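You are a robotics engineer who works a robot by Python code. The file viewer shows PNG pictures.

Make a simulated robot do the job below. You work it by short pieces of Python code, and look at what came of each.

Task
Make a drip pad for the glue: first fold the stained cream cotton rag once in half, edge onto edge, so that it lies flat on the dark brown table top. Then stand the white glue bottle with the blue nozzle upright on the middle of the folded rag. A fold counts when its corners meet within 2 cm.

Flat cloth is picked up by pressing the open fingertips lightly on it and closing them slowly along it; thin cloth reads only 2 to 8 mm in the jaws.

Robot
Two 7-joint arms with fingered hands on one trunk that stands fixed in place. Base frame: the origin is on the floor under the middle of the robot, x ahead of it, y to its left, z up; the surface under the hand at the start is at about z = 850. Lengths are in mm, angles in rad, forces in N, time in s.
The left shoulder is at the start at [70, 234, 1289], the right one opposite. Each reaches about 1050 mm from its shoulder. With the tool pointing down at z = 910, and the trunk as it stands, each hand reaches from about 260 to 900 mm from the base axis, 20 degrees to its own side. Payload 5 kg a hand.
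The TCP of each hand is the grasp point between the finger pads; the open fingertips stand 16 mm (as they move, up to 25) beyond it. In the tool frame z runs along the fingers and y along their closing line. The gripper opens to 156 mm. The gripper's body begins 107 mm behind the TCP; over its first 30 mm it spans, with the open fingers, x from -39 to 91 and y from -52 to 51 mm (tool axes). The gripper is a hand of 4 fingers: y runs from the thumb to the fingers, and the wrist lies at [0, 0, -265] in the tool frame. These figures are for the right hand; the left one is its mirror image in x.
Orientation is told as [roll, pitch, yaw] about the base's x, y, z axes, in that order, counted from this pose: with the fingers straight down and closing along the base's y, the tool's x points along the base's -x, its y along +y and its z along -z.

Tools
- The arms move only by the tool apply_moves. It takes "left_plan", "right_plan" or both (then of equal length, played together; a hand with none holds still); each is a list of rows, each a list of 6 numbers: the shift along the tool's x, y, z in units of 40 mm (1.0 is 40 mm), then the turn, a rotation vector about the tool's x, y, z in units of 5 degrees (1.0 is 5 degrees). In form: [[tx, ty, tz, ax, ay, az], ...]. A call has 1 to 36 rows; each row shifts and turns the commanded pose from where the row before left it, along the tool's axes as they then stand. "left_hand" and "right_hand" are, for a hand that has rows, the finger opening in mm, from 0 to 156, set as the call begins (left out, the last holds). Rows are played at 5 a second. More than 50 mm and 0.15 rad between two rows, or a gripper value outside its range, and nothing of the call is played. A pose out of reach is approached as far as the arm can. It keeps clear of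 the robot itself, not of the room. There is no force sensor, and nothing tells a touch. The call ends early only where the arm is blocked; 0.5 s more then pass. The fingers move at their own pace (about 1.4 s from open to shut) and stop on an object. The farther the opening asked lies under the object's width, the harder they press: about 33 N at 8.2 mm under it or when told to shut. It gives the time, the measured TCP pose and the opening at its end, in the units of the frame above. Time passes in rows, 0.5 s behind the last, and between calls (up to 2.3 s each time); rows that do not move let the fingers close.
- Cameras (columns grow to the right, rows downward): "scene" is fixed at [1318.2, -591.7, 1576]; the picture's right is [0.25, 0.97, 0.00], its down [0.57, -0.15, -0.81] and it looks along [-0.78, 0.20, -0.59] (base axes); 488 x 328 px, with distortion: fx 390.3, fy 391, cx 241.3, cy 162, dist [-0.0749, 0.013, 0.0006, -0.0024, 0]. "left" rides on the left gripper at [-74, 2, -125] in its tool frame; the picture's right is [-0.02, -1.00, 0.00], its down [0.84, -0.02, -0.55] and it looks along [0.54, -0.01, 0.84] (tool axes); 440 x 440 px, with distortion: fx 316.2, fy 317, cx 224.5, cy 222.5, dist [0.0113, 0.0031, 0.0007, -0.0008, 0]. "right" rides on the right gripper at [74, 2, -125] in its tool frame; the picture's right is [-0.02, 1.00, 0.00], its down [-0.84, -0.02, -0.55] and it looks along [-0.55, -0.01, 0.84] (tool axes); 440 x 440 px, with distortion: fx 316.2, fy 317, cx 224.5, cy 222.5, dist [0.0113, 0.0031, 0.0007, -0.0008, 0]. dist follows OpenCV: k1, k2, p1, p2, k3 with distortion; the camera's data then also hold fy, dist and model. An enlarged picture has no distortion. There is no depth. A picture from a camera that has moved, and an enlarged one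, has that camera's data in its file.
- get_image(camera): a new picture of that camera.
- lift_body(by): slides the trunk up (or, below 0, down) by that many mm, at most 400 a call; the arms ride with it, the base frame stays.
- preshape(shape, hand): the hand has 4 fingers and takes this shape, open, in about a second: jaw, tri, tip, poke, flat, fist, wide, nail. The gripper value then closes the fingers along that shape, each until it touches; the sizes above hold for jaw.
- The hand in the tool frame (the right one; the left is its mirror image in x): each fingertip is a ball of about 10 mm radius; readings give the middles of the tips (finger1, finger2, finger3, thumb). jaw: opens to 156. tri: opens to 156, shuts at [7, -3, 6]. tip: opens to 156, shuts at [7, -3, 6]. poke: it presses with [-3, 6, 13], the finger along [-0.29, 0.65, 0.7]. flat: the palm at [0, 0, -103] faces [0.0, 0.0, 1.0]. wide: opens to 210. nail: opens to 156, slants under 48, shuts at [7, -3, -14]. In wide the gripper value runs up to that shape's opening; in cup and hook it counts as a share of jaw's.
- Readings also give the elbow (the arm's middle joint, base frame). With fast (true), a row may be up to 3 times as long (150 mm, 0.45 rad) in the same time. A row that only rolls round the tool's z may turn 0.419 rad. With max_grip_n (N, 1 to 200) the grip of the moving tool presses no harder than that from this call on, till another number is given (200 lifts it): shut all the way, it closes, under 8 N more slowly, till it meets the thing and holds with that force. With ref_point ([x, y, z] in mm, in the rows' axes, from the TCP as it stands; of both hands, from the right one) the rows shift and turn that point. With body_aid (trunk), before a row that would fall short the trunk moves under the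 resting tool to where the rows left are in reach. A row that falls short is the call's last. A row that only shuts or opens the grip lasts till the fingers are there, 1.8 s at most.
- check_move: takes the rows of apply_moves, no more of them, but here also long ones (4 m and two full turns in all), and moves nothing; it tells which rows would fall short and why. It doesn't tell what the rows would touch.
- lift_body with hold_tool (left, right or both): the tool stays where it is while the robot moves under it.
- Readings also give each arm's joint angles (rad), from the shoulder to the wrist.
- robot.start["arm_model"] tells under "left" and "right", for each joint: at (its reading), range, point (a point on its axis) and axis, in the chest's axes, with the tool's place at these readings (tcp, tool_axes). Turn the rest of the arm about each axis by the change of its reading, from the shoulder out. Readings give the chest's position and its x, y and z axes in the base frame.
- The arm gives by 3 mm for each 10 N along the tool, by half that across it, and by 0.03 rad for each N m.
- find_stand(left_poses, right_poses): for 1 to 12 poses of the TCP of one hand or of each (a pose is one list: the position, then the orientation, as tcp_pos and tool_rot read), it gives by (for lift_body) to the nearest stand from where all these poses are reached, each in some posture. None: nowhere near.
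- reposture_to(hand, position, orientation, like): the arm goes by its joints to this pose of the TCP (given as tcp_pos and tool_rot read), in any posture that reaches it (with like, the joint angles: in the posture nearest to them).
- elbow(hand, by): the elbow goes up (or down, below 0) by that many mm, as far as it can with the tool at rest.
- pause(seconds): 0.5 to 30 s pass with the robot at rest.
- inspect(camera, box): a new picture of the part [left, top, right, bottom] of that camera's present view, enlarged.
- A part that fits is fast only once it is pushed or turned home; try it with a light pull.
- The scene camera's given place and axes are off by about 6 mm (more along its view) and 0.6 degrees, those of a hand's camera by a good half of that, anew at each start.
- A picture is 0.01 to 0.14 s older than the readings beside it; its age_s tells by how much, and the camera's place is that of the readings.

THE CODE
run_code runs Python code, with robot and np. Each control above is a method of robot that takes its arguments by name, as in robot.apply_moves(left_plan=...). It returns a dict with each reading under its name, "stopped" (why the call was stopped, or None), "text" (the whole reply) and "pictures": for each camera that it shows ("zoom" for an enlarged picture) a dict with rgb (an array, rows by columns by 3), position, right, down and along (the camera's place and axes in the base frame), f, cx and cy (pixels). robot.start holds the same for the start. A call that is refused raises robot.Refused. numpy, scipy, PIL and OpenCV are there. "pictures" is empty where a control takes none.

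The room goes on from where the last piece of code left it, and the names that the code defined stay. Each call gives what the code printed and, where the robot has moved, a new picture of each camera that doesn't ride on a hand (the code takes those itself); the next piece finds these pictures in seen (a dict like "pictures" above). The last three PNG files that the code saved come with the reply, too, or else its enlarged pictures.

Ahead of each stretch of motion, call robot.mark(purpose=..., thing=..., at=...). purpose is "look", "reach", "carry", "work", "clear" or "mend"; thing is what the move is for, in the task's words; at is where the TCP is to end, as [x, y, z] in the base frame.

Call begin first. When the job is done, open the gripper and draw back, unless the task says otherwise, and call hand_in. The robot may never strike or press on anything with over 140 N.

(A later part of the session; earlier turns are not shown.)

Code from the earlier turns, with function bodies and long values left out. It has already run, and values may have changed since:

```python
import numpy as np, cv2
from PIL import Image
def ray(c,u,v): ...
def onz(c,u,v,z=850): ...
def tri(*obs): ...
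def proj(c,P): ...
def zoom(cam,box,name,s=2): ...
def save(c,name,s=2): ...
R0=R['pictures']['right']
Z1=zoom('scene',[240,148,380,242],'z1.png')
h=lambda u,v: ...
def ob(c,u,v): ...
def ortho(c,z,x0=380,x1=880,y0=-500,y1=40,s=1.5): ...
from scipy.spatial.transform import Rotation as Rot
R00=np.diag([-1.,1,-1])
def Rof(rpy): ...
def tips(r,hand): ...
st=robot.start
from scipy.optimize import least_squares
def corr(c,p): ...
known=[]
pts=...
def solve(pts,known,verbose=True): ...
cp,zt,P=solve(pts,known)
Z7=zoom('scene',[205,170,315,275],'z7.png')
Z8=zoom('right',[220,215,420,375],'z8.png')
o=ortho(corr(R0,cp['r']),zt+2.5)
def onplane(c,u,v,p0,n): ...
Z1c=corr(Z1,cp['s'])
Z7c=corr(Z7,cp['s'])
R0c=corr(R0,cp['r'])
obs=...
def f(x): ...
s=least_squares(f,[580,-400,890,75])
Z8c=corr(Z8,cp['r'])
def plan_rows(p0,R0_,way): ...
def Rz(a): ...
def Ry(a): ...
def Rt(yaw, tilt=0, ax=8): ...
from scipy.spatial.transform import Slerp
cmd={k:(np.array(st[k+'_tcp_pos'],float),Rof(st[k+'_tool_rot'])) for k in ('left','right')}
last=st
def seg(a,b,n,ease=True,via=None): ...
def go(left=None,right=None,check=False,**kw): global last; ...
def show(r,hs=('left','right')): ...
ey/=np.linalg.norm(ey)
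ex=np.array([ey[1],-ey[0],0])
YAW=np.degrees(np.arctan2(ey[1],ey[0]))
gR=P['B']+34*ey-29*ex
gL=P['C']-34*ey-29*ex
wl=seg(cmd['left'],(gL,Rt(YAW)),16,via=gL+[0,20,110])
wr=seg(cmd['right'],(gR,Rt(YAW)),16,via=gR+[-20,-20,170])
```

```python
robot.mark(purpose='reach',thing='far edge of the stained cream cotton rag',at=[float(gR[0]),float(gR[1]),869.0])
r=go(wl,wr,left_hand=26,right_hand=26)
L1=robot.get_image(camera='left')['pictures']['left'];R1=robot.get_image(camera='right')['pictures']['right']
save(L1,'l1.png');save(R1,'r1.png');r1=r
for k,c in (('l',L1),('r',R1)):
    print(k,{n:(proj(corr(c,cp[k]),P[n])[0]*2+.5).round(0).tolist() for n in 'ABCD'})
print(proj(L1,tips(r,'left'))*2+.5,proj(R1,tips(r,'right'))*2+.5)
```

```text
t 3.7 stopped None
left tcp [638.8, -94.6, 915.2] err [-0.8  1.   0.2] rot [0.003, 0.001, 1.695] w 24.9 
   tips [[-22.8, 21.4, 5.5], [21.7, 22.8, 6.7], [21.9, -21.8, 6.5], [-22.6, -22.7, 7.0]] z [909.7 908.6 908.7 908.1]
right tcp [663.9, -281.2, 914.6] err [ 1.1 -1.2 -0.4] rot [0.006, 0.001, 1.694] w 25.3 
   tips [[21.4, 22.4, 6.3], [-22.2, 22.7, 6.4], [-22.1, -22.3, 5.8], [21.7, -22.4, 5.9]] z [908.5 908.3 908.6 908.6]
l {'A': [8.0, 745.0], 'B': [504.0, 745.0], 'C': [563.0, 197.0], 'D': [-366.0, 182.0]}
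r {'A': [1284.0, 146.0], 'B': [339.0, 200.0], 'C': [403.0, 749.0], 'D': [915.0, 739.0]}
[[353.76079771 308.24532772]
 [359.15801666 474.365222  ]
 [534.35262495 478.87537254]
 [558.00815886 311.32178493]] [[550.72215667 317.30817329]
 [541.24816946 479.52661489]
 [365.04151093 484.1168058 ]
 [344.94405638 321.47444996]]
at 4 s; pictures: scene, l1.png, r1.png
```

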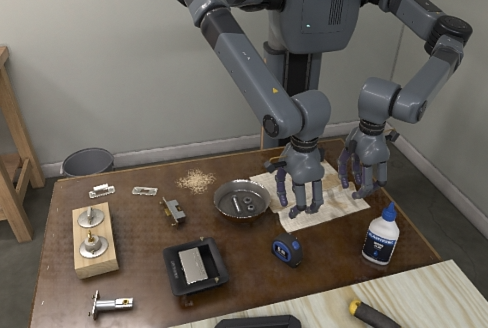

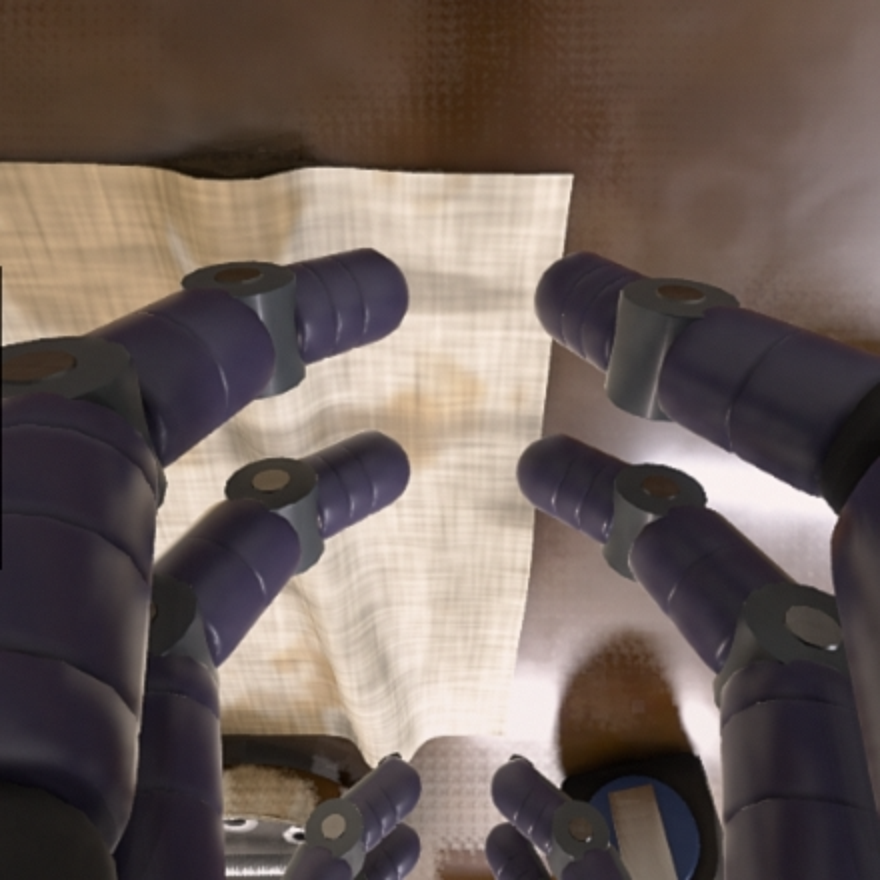

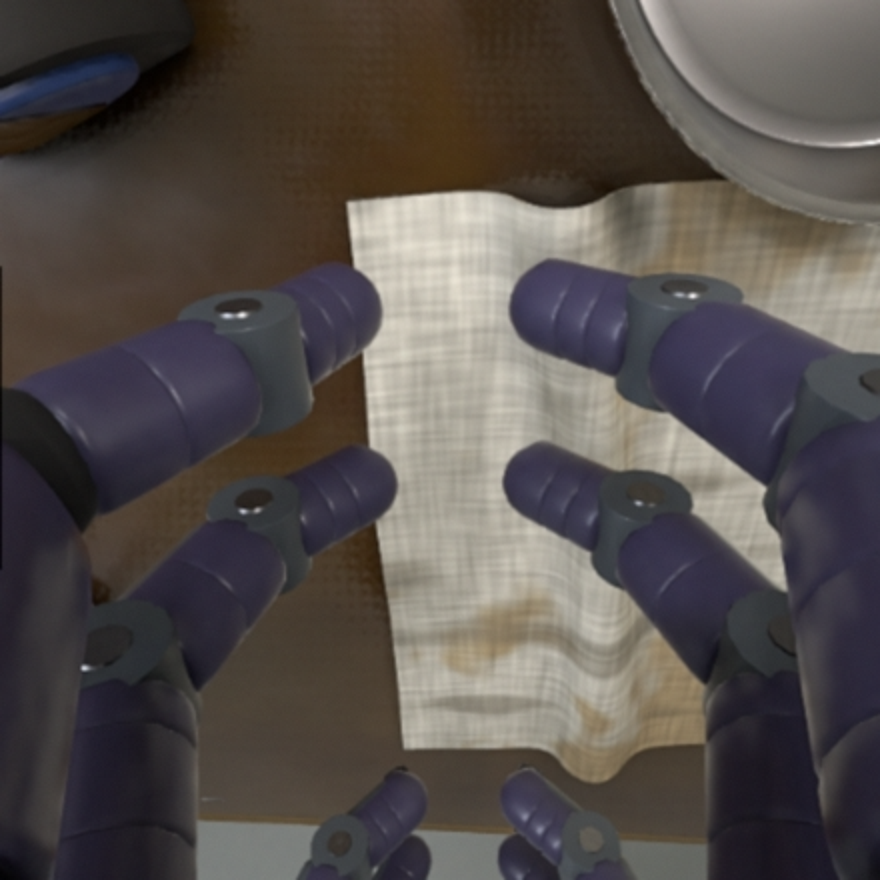

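```python
Za=zoom('left',[160,60,330,270],'za.png');Zb=zoom('right',[140,70,310,270],'zb.png');Zc=zoom('left',[160,330,290,440],'zc.png')
pts['C'][1].extend([('l',L1,h(573,175),.7),('r',R1,h(404,749),.7)])
pts['B'][1].extend([('r',R1,h(347,202),.7)])
cp,zt,P=solve(pts,known)
for z,k,hd in ((Za,'l','left'),(Zb,'r','right')):
    print((proj(corr(z,cp[k]),tips(r1,hd))*2+.5).round(0).tolist())
print(proj(corr(Zc,cp['l']),P['B'])*2+.5,(proj(corr(Zc,cp['l']),tips(r1,'right'))*2+.5).round(0).tolist())
```

```text
cost 12.683314950375554 table 849.9 +- 1.2
[[-1.36  1.43 -8.34 -0.65 -0.06 -0.09]
 [-3.22  1.73  6.51  0.02 -0.06  0.1 ]
 [-0.06  1.25  6.71  0.19  0.14 -0.14]]
A [ 455.4 -344.5  852.4] [[-0.2, 0.0], [0.2, 0.0]]
B [ 694.4 -309.3  853.4] [[-0.1, 0.2], [-0.2, -0.7], [-0.2, 0.2]]
C [662.5 -55.2 852.1] [[1.2, 0.1], [0.1, -0.1], [-0.3, 0.2], [0.3, 0.0]]
D [418.9 -89.  852.5] [[-0.1, 0.1], [-0.0, 0.0]]
stain [ 497.1 -205.5  852.4] [[-1.0, -0.5], [-0.7, 1.9], [-1.6, 1.1]]
nut [ 600.1 -379.9  873.8] [[-0.4, 0.0], [0.4, 0.1]]
nozzle [ 820.1 -131.6 1025.2] [[-0.1, 0.1], [0.4, 0.1]]
scr2 [559.6   0.4 849.8] [[0.6, -0.6], [0.4, -0.0]]
scr3 [459.8   0.2 849.9] [[-0.2, -0.1], [-0.2, -0.2]]
ridgeR [ 640.9 -320.1  879. ] [[1.2, -0.2], [-1.2, -0.3]]
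[[177.0, 362.0], [185.0, 730.0], [569.0, 739.0], [627.0, 368.0]]
[[671.0, 366.0], [646.0, 743.0], [240.0, 753.0], [193.0, 375.0]]
[[629.50663416 362.0031153 ]] [[257.0, 734.0], [245.0, 535.0], [659.0, 545.0], [631.0, 742.0]]
at 4 s; pictures: za.png, zb.png, zc.png
```

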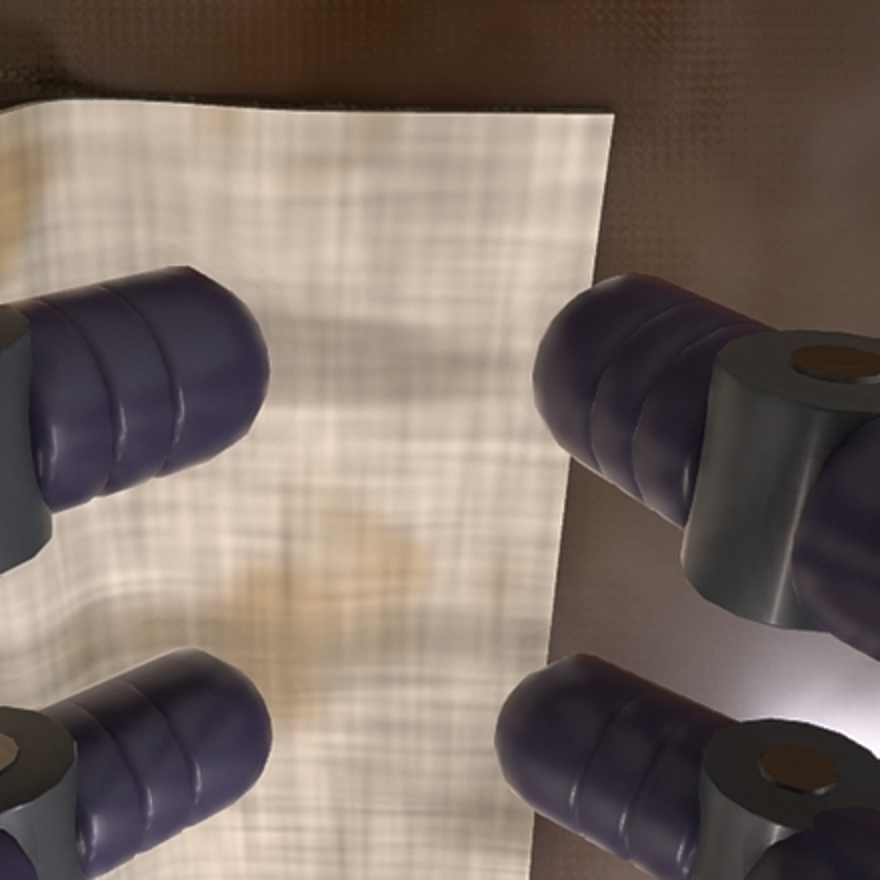

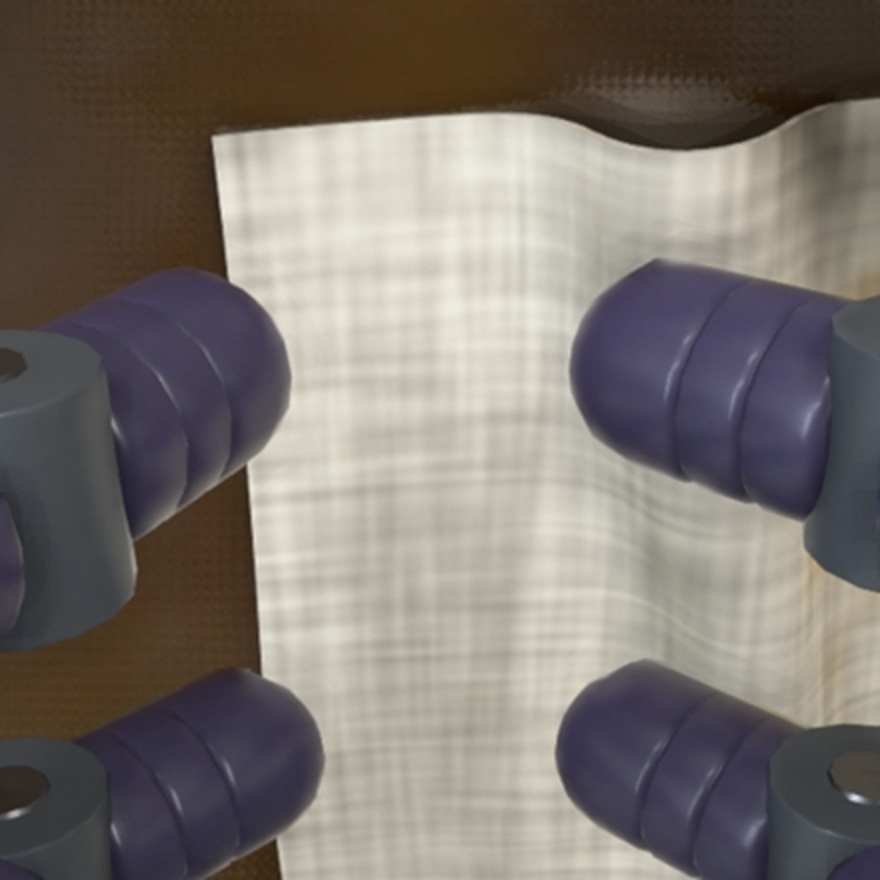

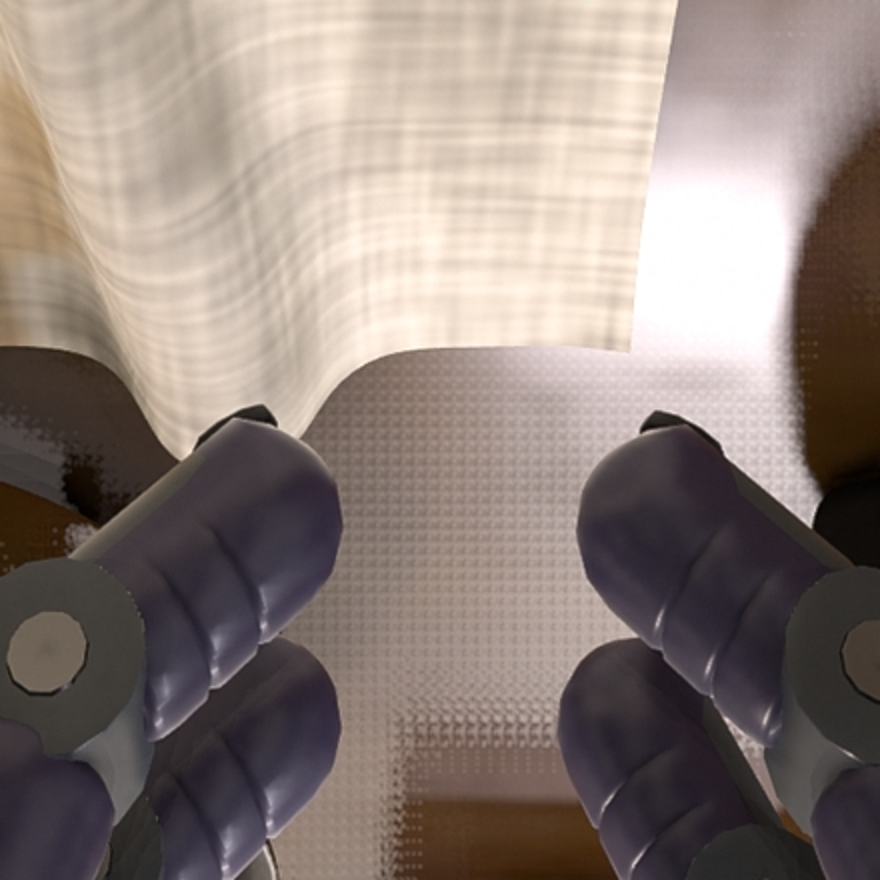

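```python
pts['B'][1].append(('l',Zc,h(630,352),1.))
cp,zt,P=solve(pts,known,False);print(zt,{k:P[k].round(1) for k in 'ABCD'})
ey=(P['C']-P['B'])*[1,1,0];ey/=np.linalg.norm(ey);ex=np.array([ey[1],-ey[0],0])
for z,k,px in ((Za,'l',[(614,115),(594,280),(568,460),(548,660),(530,875)]),(Zb,'r',[(212,135),(228,275),(247,465),(262,670),(281,875)])):
    Q=np.array([onz(*ob(corr(z,cp[k]),*p),z=852.5) for p in px])-P['B'];print(np.c_[Q@ex,Q@ey].round(1).tolist())
for k in ('left','right'):
    Q=tips(r1,k)-P['B'];print(k,np.c_[Q@ex,Q@ey].round(1).tolist())
```

```text
849.8229701750518 {'A': array([ 455.2, -344.5,  852.3]), 'B': array([ 694.4, -309.2,  853. ]), 'C': array([662.6, -55.2, 852.1]), 'D': array([418.3, -89. , 852.5])}
[[0.2, 256.0], [0.1, 234.9], [-0.6, 208.2], [-0.0, 173.2], [1.3, 127.2]]
[[-0.1, -0.0], [-0.2, 17.4], [-0.1, 44.4], [0.9, 78.7], [1.5, 120.2]]
left [[-49.9, 242.7], [-51.3, 198.2], [-6.7, 198.0], [-5.8, 242.5]]
right [[-49.2, 10.2], [-49.5, 53.8], [-4.5, 53.7], [-4.4, 9.9]]
at 4 s; pictures: none, as the robot has not moved
```

```python
tL=cmd['left'][0]-1*ex;tR=cmd['right'][0]-2.5*ex+2*ey
tL[2]=867.0;tR[2]=867.3
def down(k,t,fr=(.25,.52,.75,.9,.97,1)): return [(cmd[k][0]+(t-cmd[k][0])*f,cmd[k][1]) for f in fr]
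r=go(down('left',tL),down('right',tR))
Za=zoom('left',[120,70,330,300],'za.png');Zb=zoom('right',[120,70,330,300],'zb.png');Zc=zoom('scene',[255,160,385,245],'zc.png')
```

```text
t 5.3 stopped None
left tcp [638.5, -95.1, 868.1] err [-0.1  0.6  1.1] rot [0.001, 0.0, 1.694] w 25.0 
   tips [[-22.8, 21.4, 5.5], [21.7, 22.8, 6.7], [21.9, -21.8, 6.5], [-22.6, -22.7, 7.0]] z [862.6 861.4 861.6 861.1]
right tcp [661.5, -278.5, 869.5] err [ 1.5 -0.2  2.2] rot [0.001, 0.001, 1.691] w 25.3 
   tips [[21.4, 22.4, 6.3], [-22.2, 22.7, 6.4], [-22.1, -22.3, 5.8], [22.3, -21.7, 6.0]] z [863.2 863.1 863.7 863.5]
at 5 s; pictures: scene, za.png, zb.png, zc.png
```

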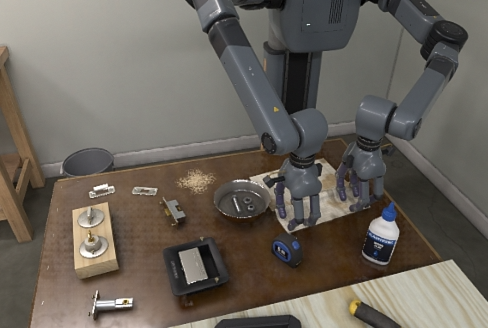

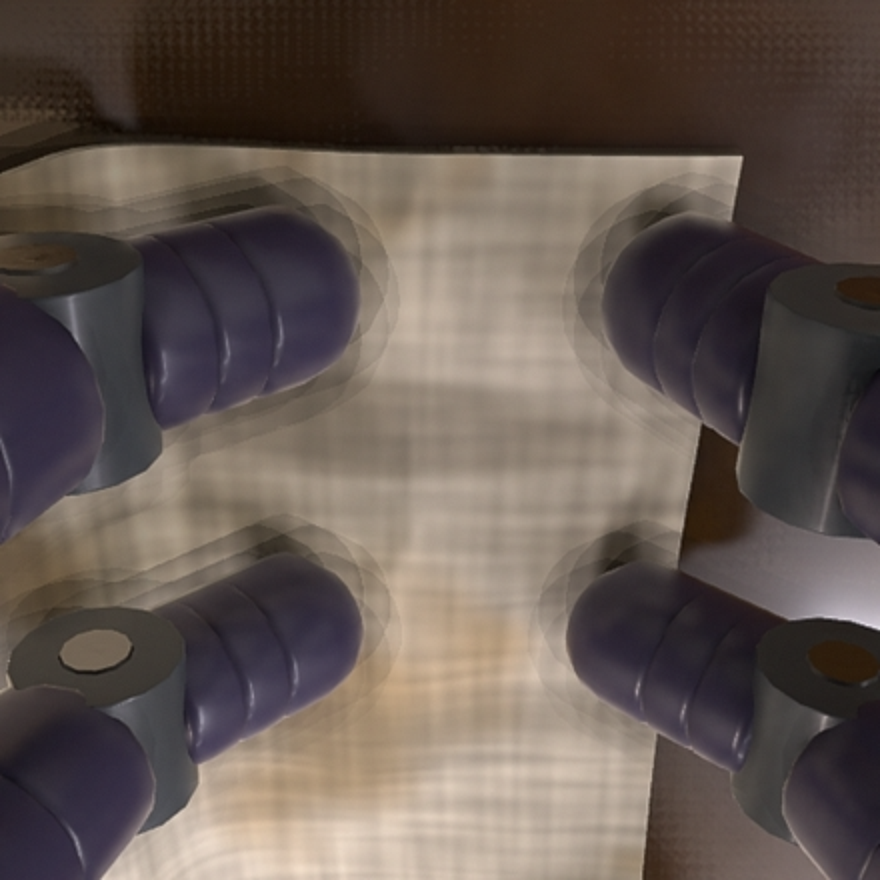

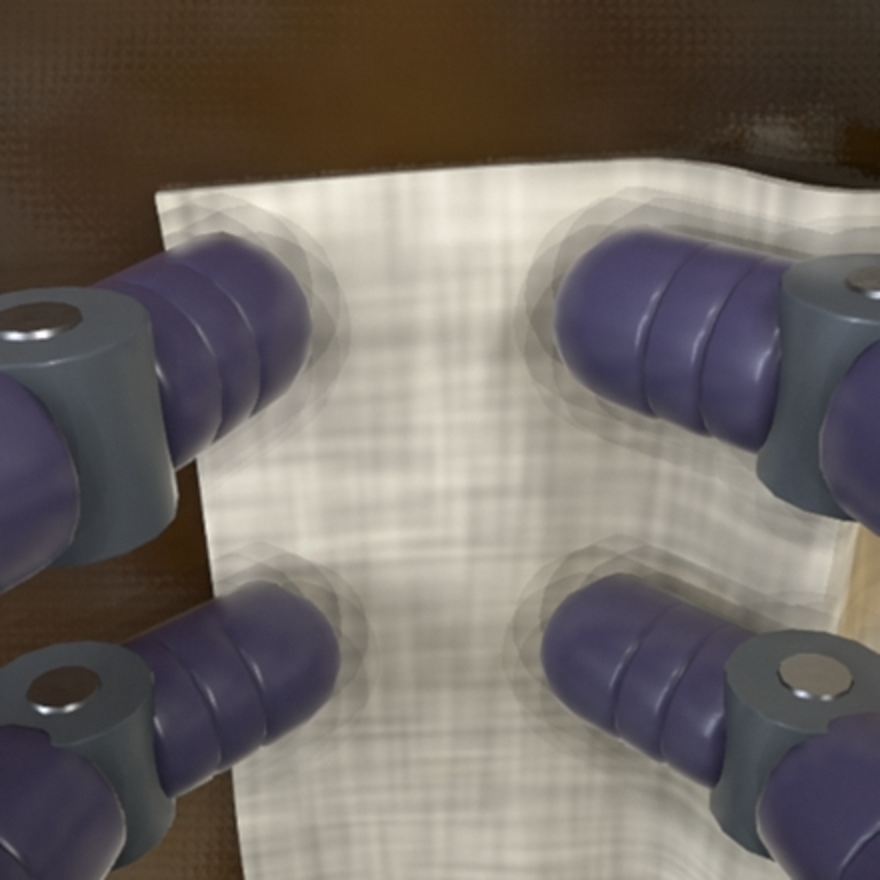

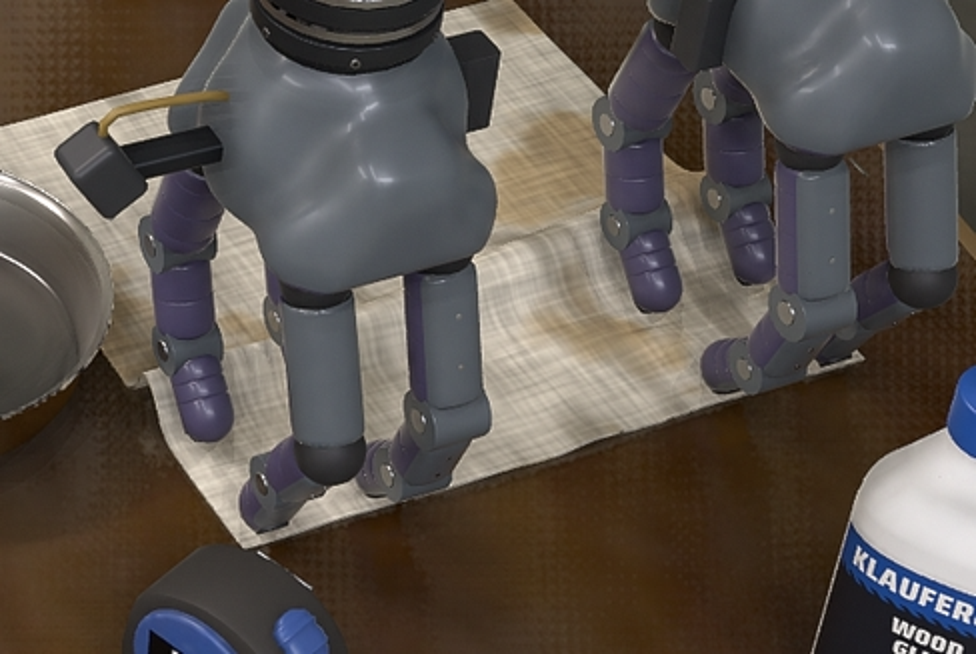

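```python
def hold(k,n,d=(0,0,0)): return [(cmd[k][0]+np.array(d,float),cmd[k][1])]*n
r=go(hold('left',6,(0,0,-1)),hold('right',6),left_hand=0,right_hand=0,max_grip_n=7)
Za=zoom('left',[120,70,330,300],'za.png');Zb=zoom('right',[120,70,330,300],'zb.png');Zc=zoom('scene',[255,160,385,245],'zc.png')
```

```text
t 7.0 stopped None
left tcp [638.4, -95.5, 869.8] err [-0.2  0.2  3.8] rot [0.0, 0.002, 1.694] w 0.0 
   tips [[-22.8, 11.0, 8.3], [21.9, 8.7, 8.0], [21.9, -9.0, 8.0], [-21.2, -7.8, 8.9]] z [861.5 861.8 861.8 860.9]
right tcp [660.0, -279.3, 870.2] err [-0.  -1.   2.9] rot [0.001, 0.001, 1.691] w 0.0 
   tips [[22.1, 11.2, 6.9], [-22.4, 7.5, 8.1], [-22.4, -10.9, 7.7], [21.2, -9.4, 6.6]] z [863.3 862.1 862.5 863.6]
at 9 s; pictures: scene, za.png, zb.png, zc.png
```

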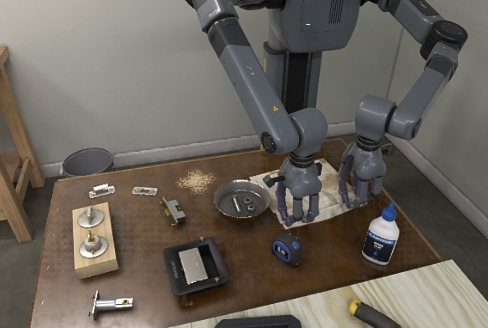

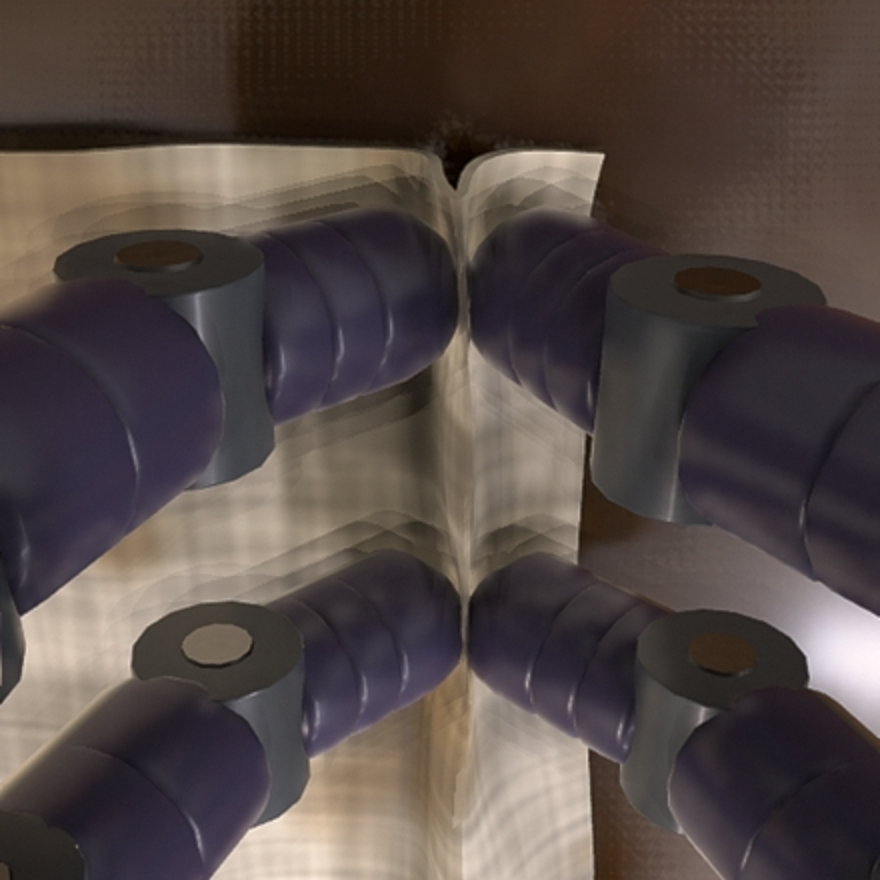

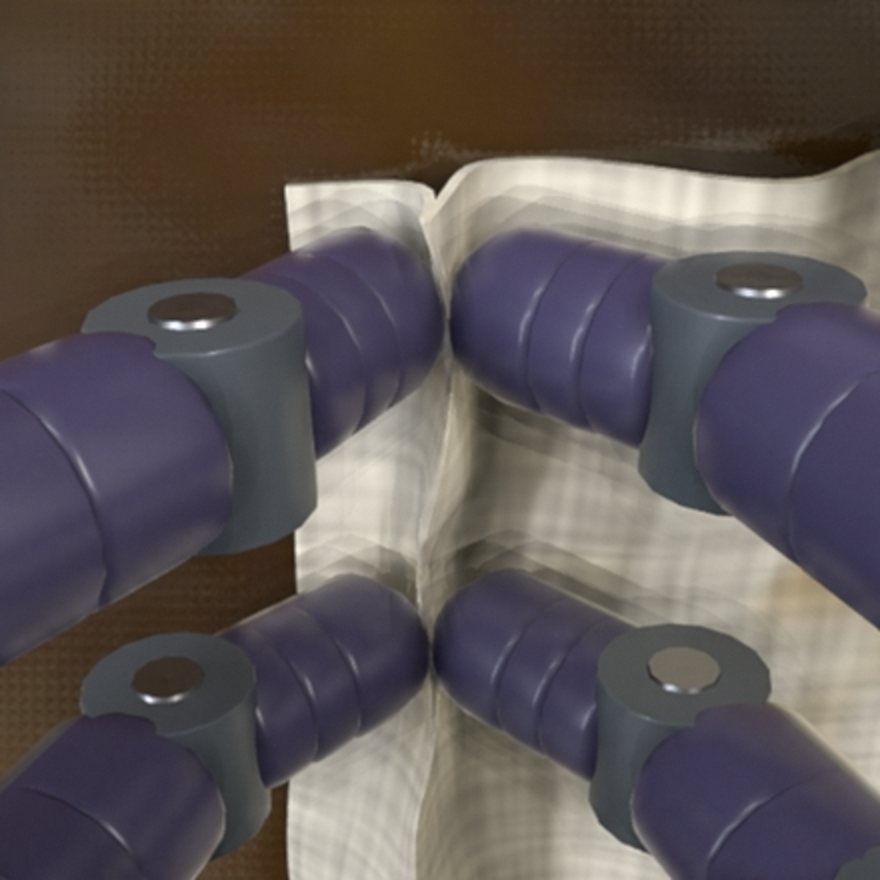

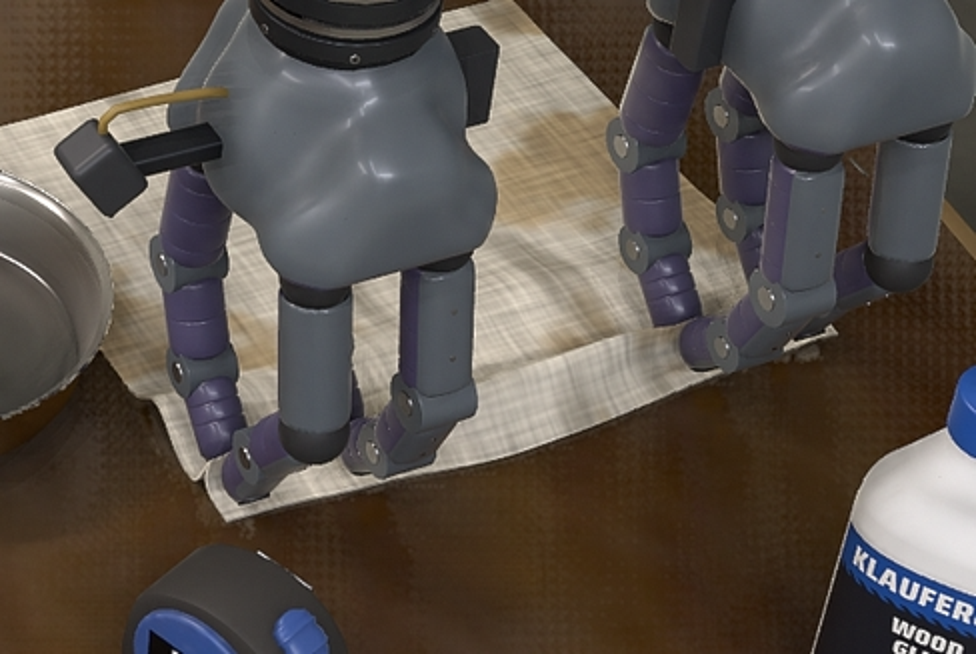

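```python
ey2=(P['D']-P['A'])*[1,1,0];ey2/=np.linalg.norm(ey2);ex2=np.array([ey2[1],-ey2[0],0]);YAW2=np.degrees(np.arctan2(ey2[1],ey2[0]))
g0={k:cmd[k][0].copy() for k in cmd}
fin={'right':P['A']+35*ey2,'left':P['D']-38*ey2}
def foldpose(k,s,hh,tilt,lat=0):
    f=(214-s)/(214-32)
    p=(1-f)*g0[k]+f*(fin[k]+32*ex2)+lat*ey2;p[2]=850+hh
    yaw=YAW+(YAW2-YAW)*min(f,1)
    R=Rt(yaw,tilt,yaw-90)
    return (p-7*R[:,2],R)
path=[(213.5,15,0,0),(212,22,1,0),(208,33,2,1),(203,44,4,2),(196,54,6,2),(188,64,8,3),(178,73,10,3),(167,80,12,4),(155,86,14,4),(143,89,16,4),(130,90,18,4),(117,89,20,4),(105,85,22,4),(93,80,24,3),(82,73,26,3),(72,66,28,2),(62,58,30,2),(54,50,32,1),(46,42,34,1),(40,35,35,0),(36,30,35,0)]
W={k:[foldpose(k,*q) for q in path] for k in cmd}
go(W['left'],W['right'],check=True)
robot.mark(purpose='work',thing='fold the stained cream cotton rag in half',at=[float(a) for a in W['right'][-1][0]])
r=go(W['left'][:5],W['right'][:5])
Za=zoom('left',[70,40,380,350],'za.png');Zb=zoom('right',[70,40,380,350],'zb.png');Zc=zoom('scene',[240,145,385,245],'zc.png')
```

```text
left_plan 21 max step 13.8 0.035
right_plan 21 max step 13.5 0.035
every row is in reach
left fingertips at the last pose, as now bent (base frame): [[448.0, -100.0, 873.0], [456.0, -143.0, 874.0], [470.0, -141.0, 885.0], [462.0, -98.0, 883.0]]
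right fingertips at the last pose, as now bent (base frame): [[481.0, -328.0, 874.0], [477.0, -284.0, 875.0], [492.0, -282.0, 887.0], [496.0, -326.0, 885.0]]
t 11.8 stopped None
left tcp [618.8, -95.4, 911.2] err [-0.7  1.   0.2] rot [-0.102, -0.002, 1.695] w 0.0 
   tips [[-22.8, 11.0, 8.3], [21.9, 8.7, 8.0], [22.0, -9.1, 7.5], [-22.0, -6.5, 8.3]] z [901.9 902.3 904.6 903.6]
right tcp [641.1, -279.8, 910.4] err [-0.3 -0.7 -0.6] rot [-0.102, 0.002, 1.697] w 0.0 
   tips [[21.8, 11.9, 8.0], [-22.4, 7.5, 8.1], [-21.9, -11.6, 6.9], [21.7, -8.2, 7.8]] z [901.3 901.5 904.7 903.5]
at 14 s; pictures: scene, za.png, zb.png, zc.png
```

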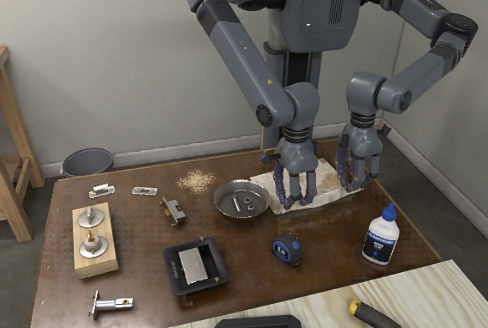

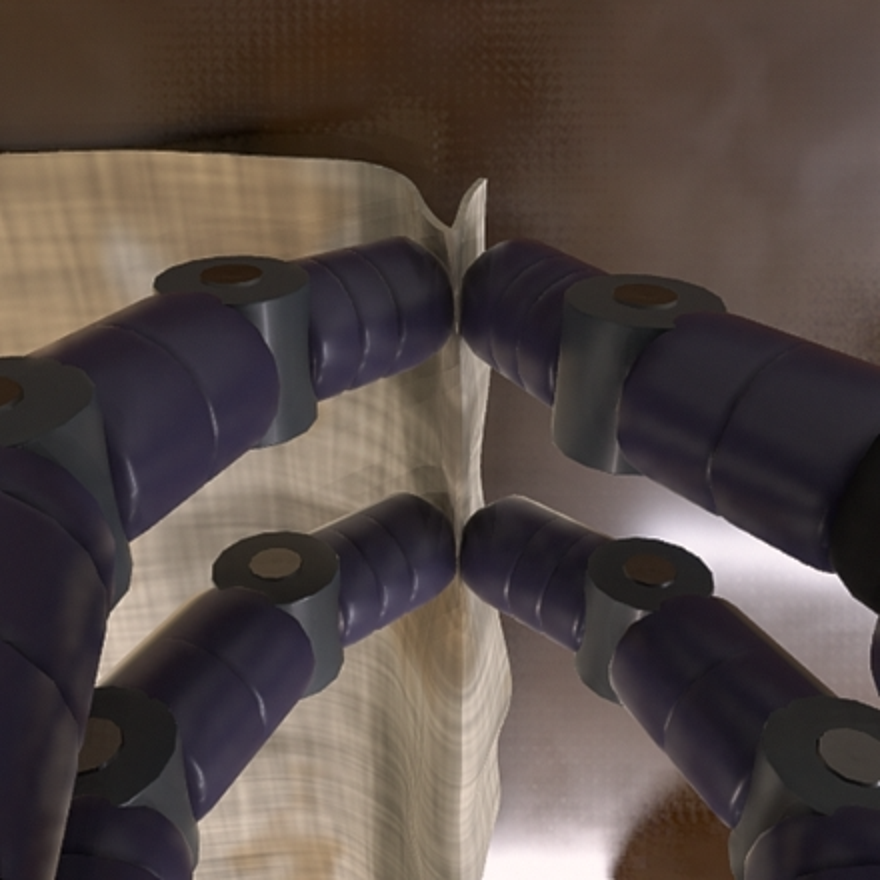

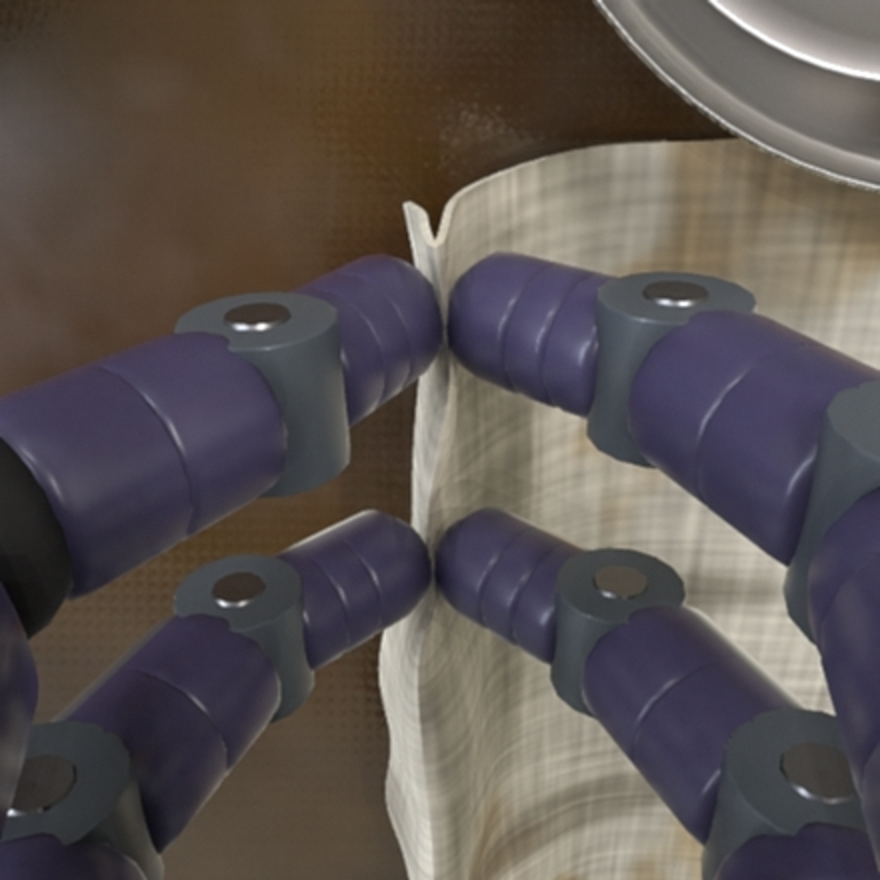

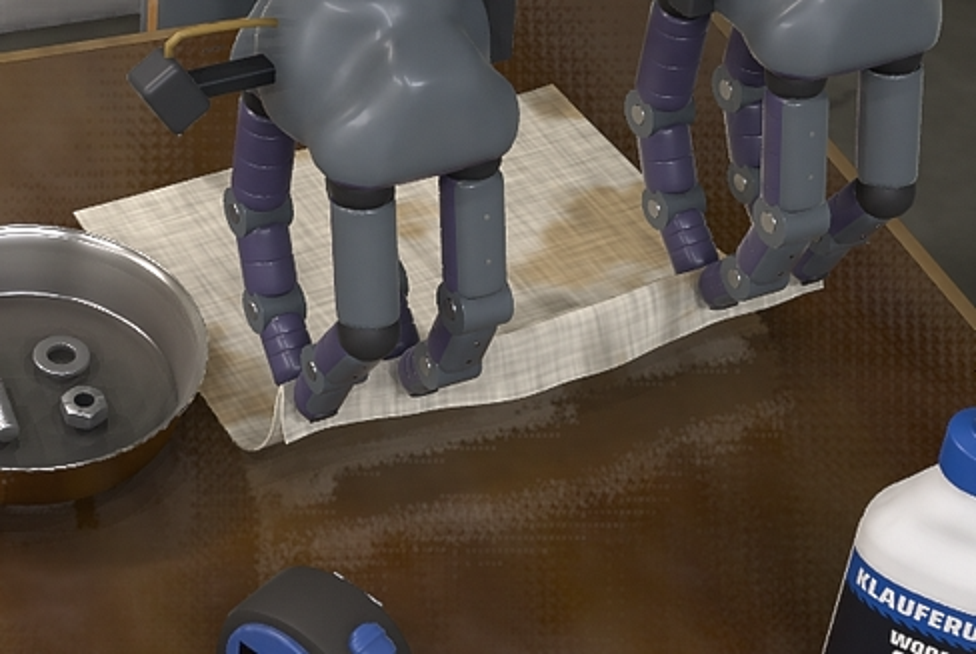

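```python
r=go(W['left'][5:19],W['right'][5:19]);r2=r
Za=zoom('left',[20,20,420,420],'za.png');Zb=zoom('right',[20,20,420,420],'zb.png');Zc=zoom('scene',[235,135,375,230],'zc.png')
for z,k in ((Za,'l'),(Zb,'r'),(Zc,'s')): print(k,{n:(proj(corr(z,cp[k]),P[n])[0]*2+.5).round(0).tolist() for n in 'AD'})
```

```text
t 20.6 stopped None
left tcp [465.0, -119.6, 897.6] err [-0.5 -0.  -0.2] rot [-0.594, -0.001, 1.712] w 0.0 
   tips [[-22.0, 10.8, 6.9], [22.5, 8.8, 7.0], [22.0, -9.1, 7.5], [-22.6, -7.4, 9.0]] z [885.9 886.9 896.5 894.3]
right tcp [492.2, -303.7, 899.9] err [ 0.6 -0.9  2.1] rot [-0.589, 0.003, 1.712] w 0.0 
   tips [[22.1, 10.5, 7.8], [-22.6, 6.5, 7.2], [-22.4, -10.7, 7.4], [22.2, -8.0, 8.1]] z [887.6 890.2 899.6 897.7]
l {'A': [294.0, 877.0], 'D': [156.0, 192.0]}
r {'A': [768.0, 208.0], 'D': [620.0, 891.0]}
s {'A': [102.0, 292.0], 'D': [609.0, 157.0]}
at 23 s; pictures: scene, za.png, zb.png, zc.png
```

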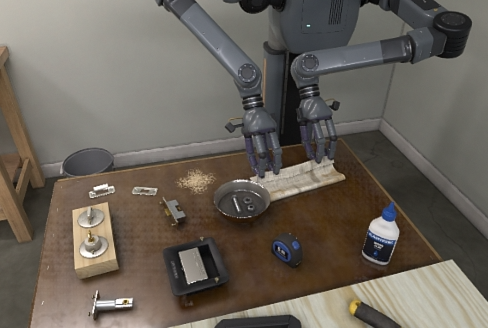

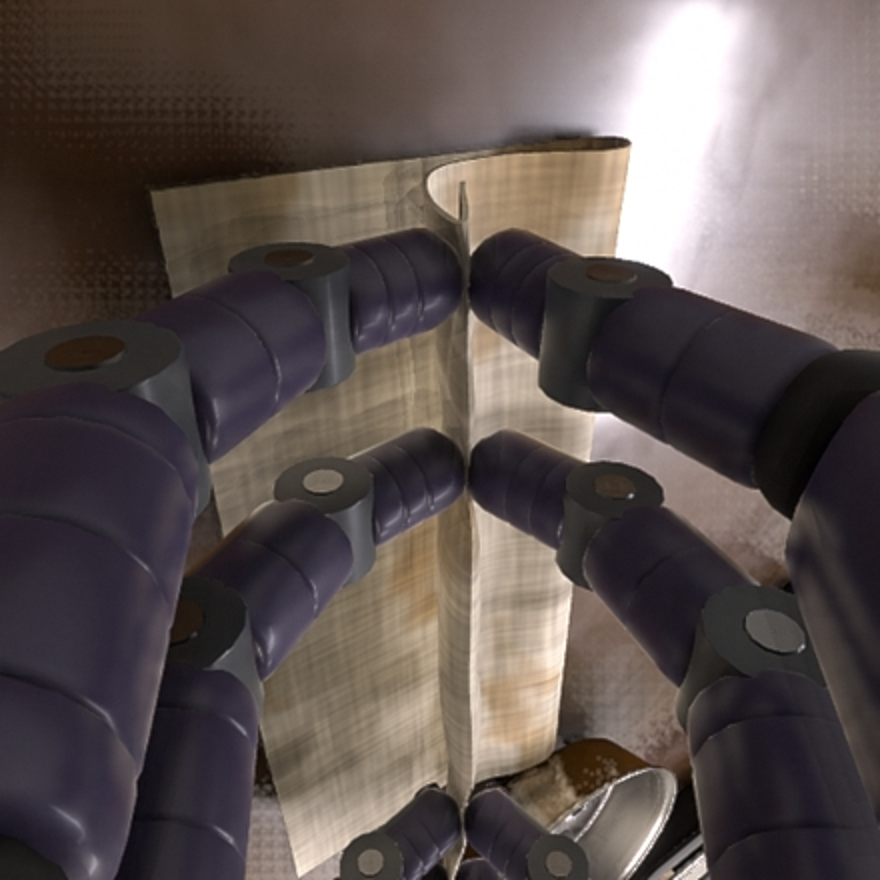

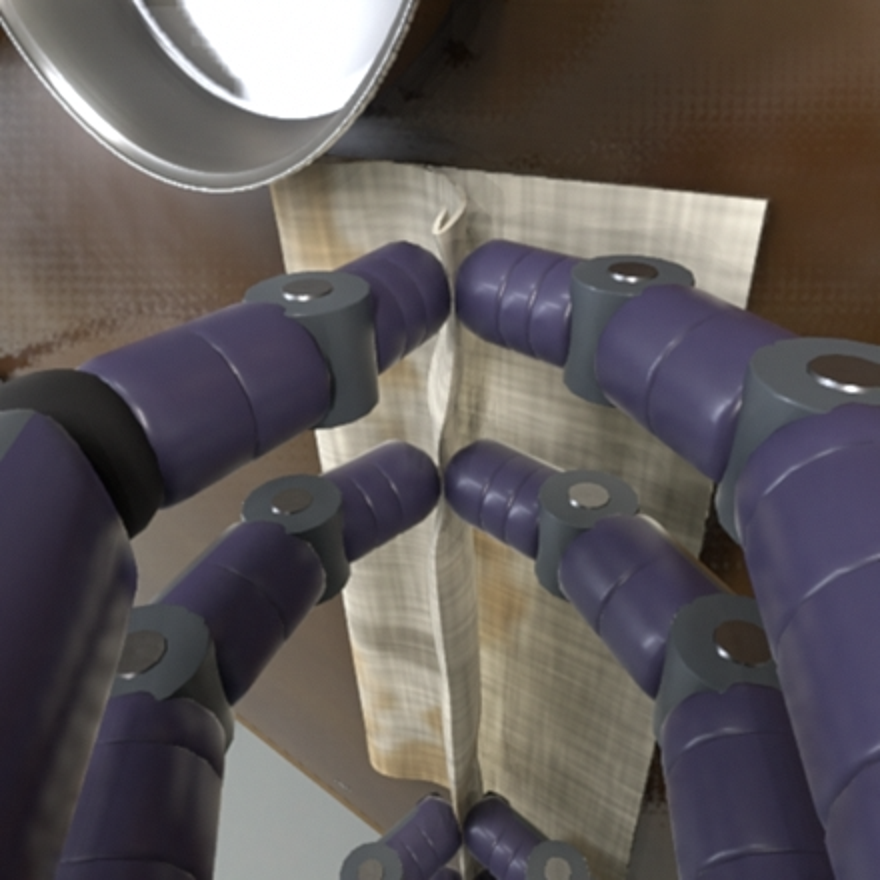

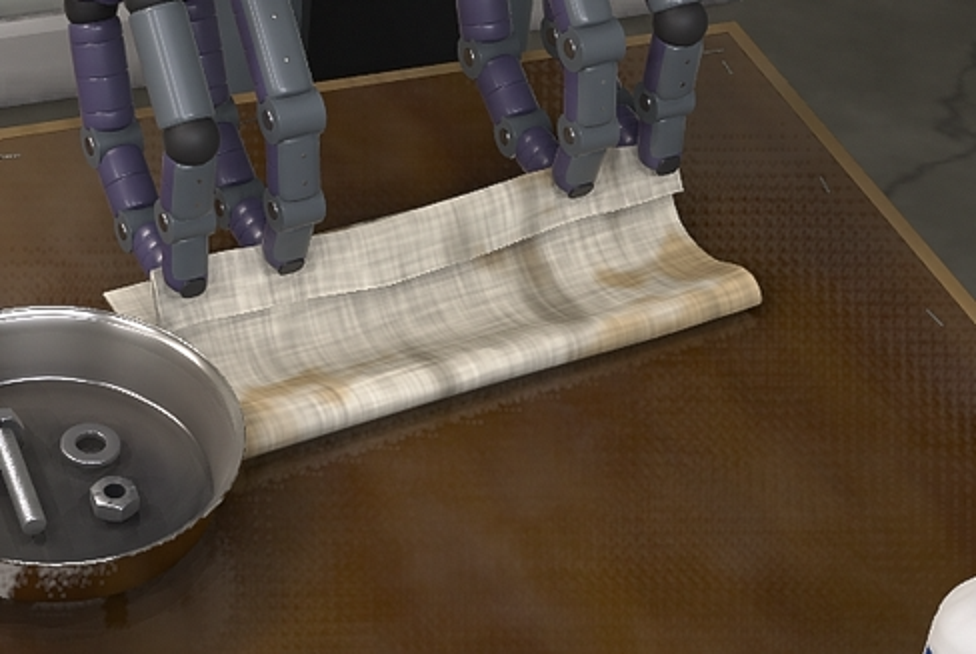

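```python
Zcc=corr(Zc,cp['s']);Zac=corr(Za,cp['l']);Zbc=corr(Zb,cp['r'])
def SL(Q,o='D'): Q=np.atleast_2d(Q)-P[o];return np.c_[Q@ex2,Q@ey2,Q[:,2]+P[o][2]-850].round(1)
print('cornerC',SL(tri(ob(Zcc,681,190),ob(Zac,463,181))[0]),tri(ob(Zcc,681,190),ob(Zac,463,181))[1])
print('cornerB',SL(tri(ob(Zcc,157,325),ob(Zbc,452,200))[0],'A'))
print('D',SL(onz(*ob(Zac,150,190),z=852.5)),'A',SL(onz(*ob(Zbc,768,200),z=852.5),'A'))
for k,o in (('left','D'),('right','A')): print(k,SL(tips(r2,k),o).tolist())
px=[(755,306),(762,296),(757,280),(745,268),(718,260),(698,244),(684,225),(675,203),(672,185)]
for off in (0,-3):
  Q=np.array([onplane(*ob(Zcc,*p),P['D']+off*ey2,ey2) for p in px]);print(SL(Q)[:,[0,2]].tolist(),np.linalg.norm(np.diff(Q,axis=0),axis=1).sum())
print('fold L',SL(onz(*ob(Zac,631,145),z=859)),SL(onz(*ob(Zac,556,748),z=859)),'fold R',SL(onz(*ob(Zbc,272,190),z=859),'A'),SL(onz(*ob(Zbc,370,760),z=859),'A'))
Zd=zoom('left',[180,60,320,160],'zd.png');Ze=zoom('right',[160,70,280,170],'ze.png');Zf=zoom('scene',[300,145,360,190],'zf.png')
```

```text
cornerC [[56.4 -0.5 22.4]] [0.6, 0.6]
cornerB [[56.2  0.  26.1]]
D [[-0.9  0.5  2.5]] A [[ 0.3 -1.5  2.5]]
left [[36.8, -14.9, 35.9], [38.4, -59.4, 36.9], [53.5, -59.0, 46.5], [53.1, -14.4, 44.3]]
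right [[38.0, 13.0, 37.6], [41.1, 57.7, 40.2], [55.5, 57.5, 49.6], [53.5, 12.9, 47.7]]
[[116.9, 0.9], [119.9, 8.7], [114.9, 13.8], [105.9, 13.9], [87.8, 5.2], [72.7, 3.4], [61.0, 5.8], [52.3, 12.1], [48.1, 19.3]] 90.86052166635342
[[120.3, 4.4], [123.3, 12.2], [118.3, 17.2], [109.4, 17.3], [91.3, 8.7], [76.3, 6.8], [64.7, 9.2], [56.0, 15.5], [51.8, 22.6]] 90.42807367369454
fold L [[120.3  -0.3   9. ]] [[ 131.8 -275.2    9. ]] fold R [[127.5   8.7   9. ]] [[120.1 265.    9. ]]
at 28 s; pictures: zd.png, ze.png, zf.png
```

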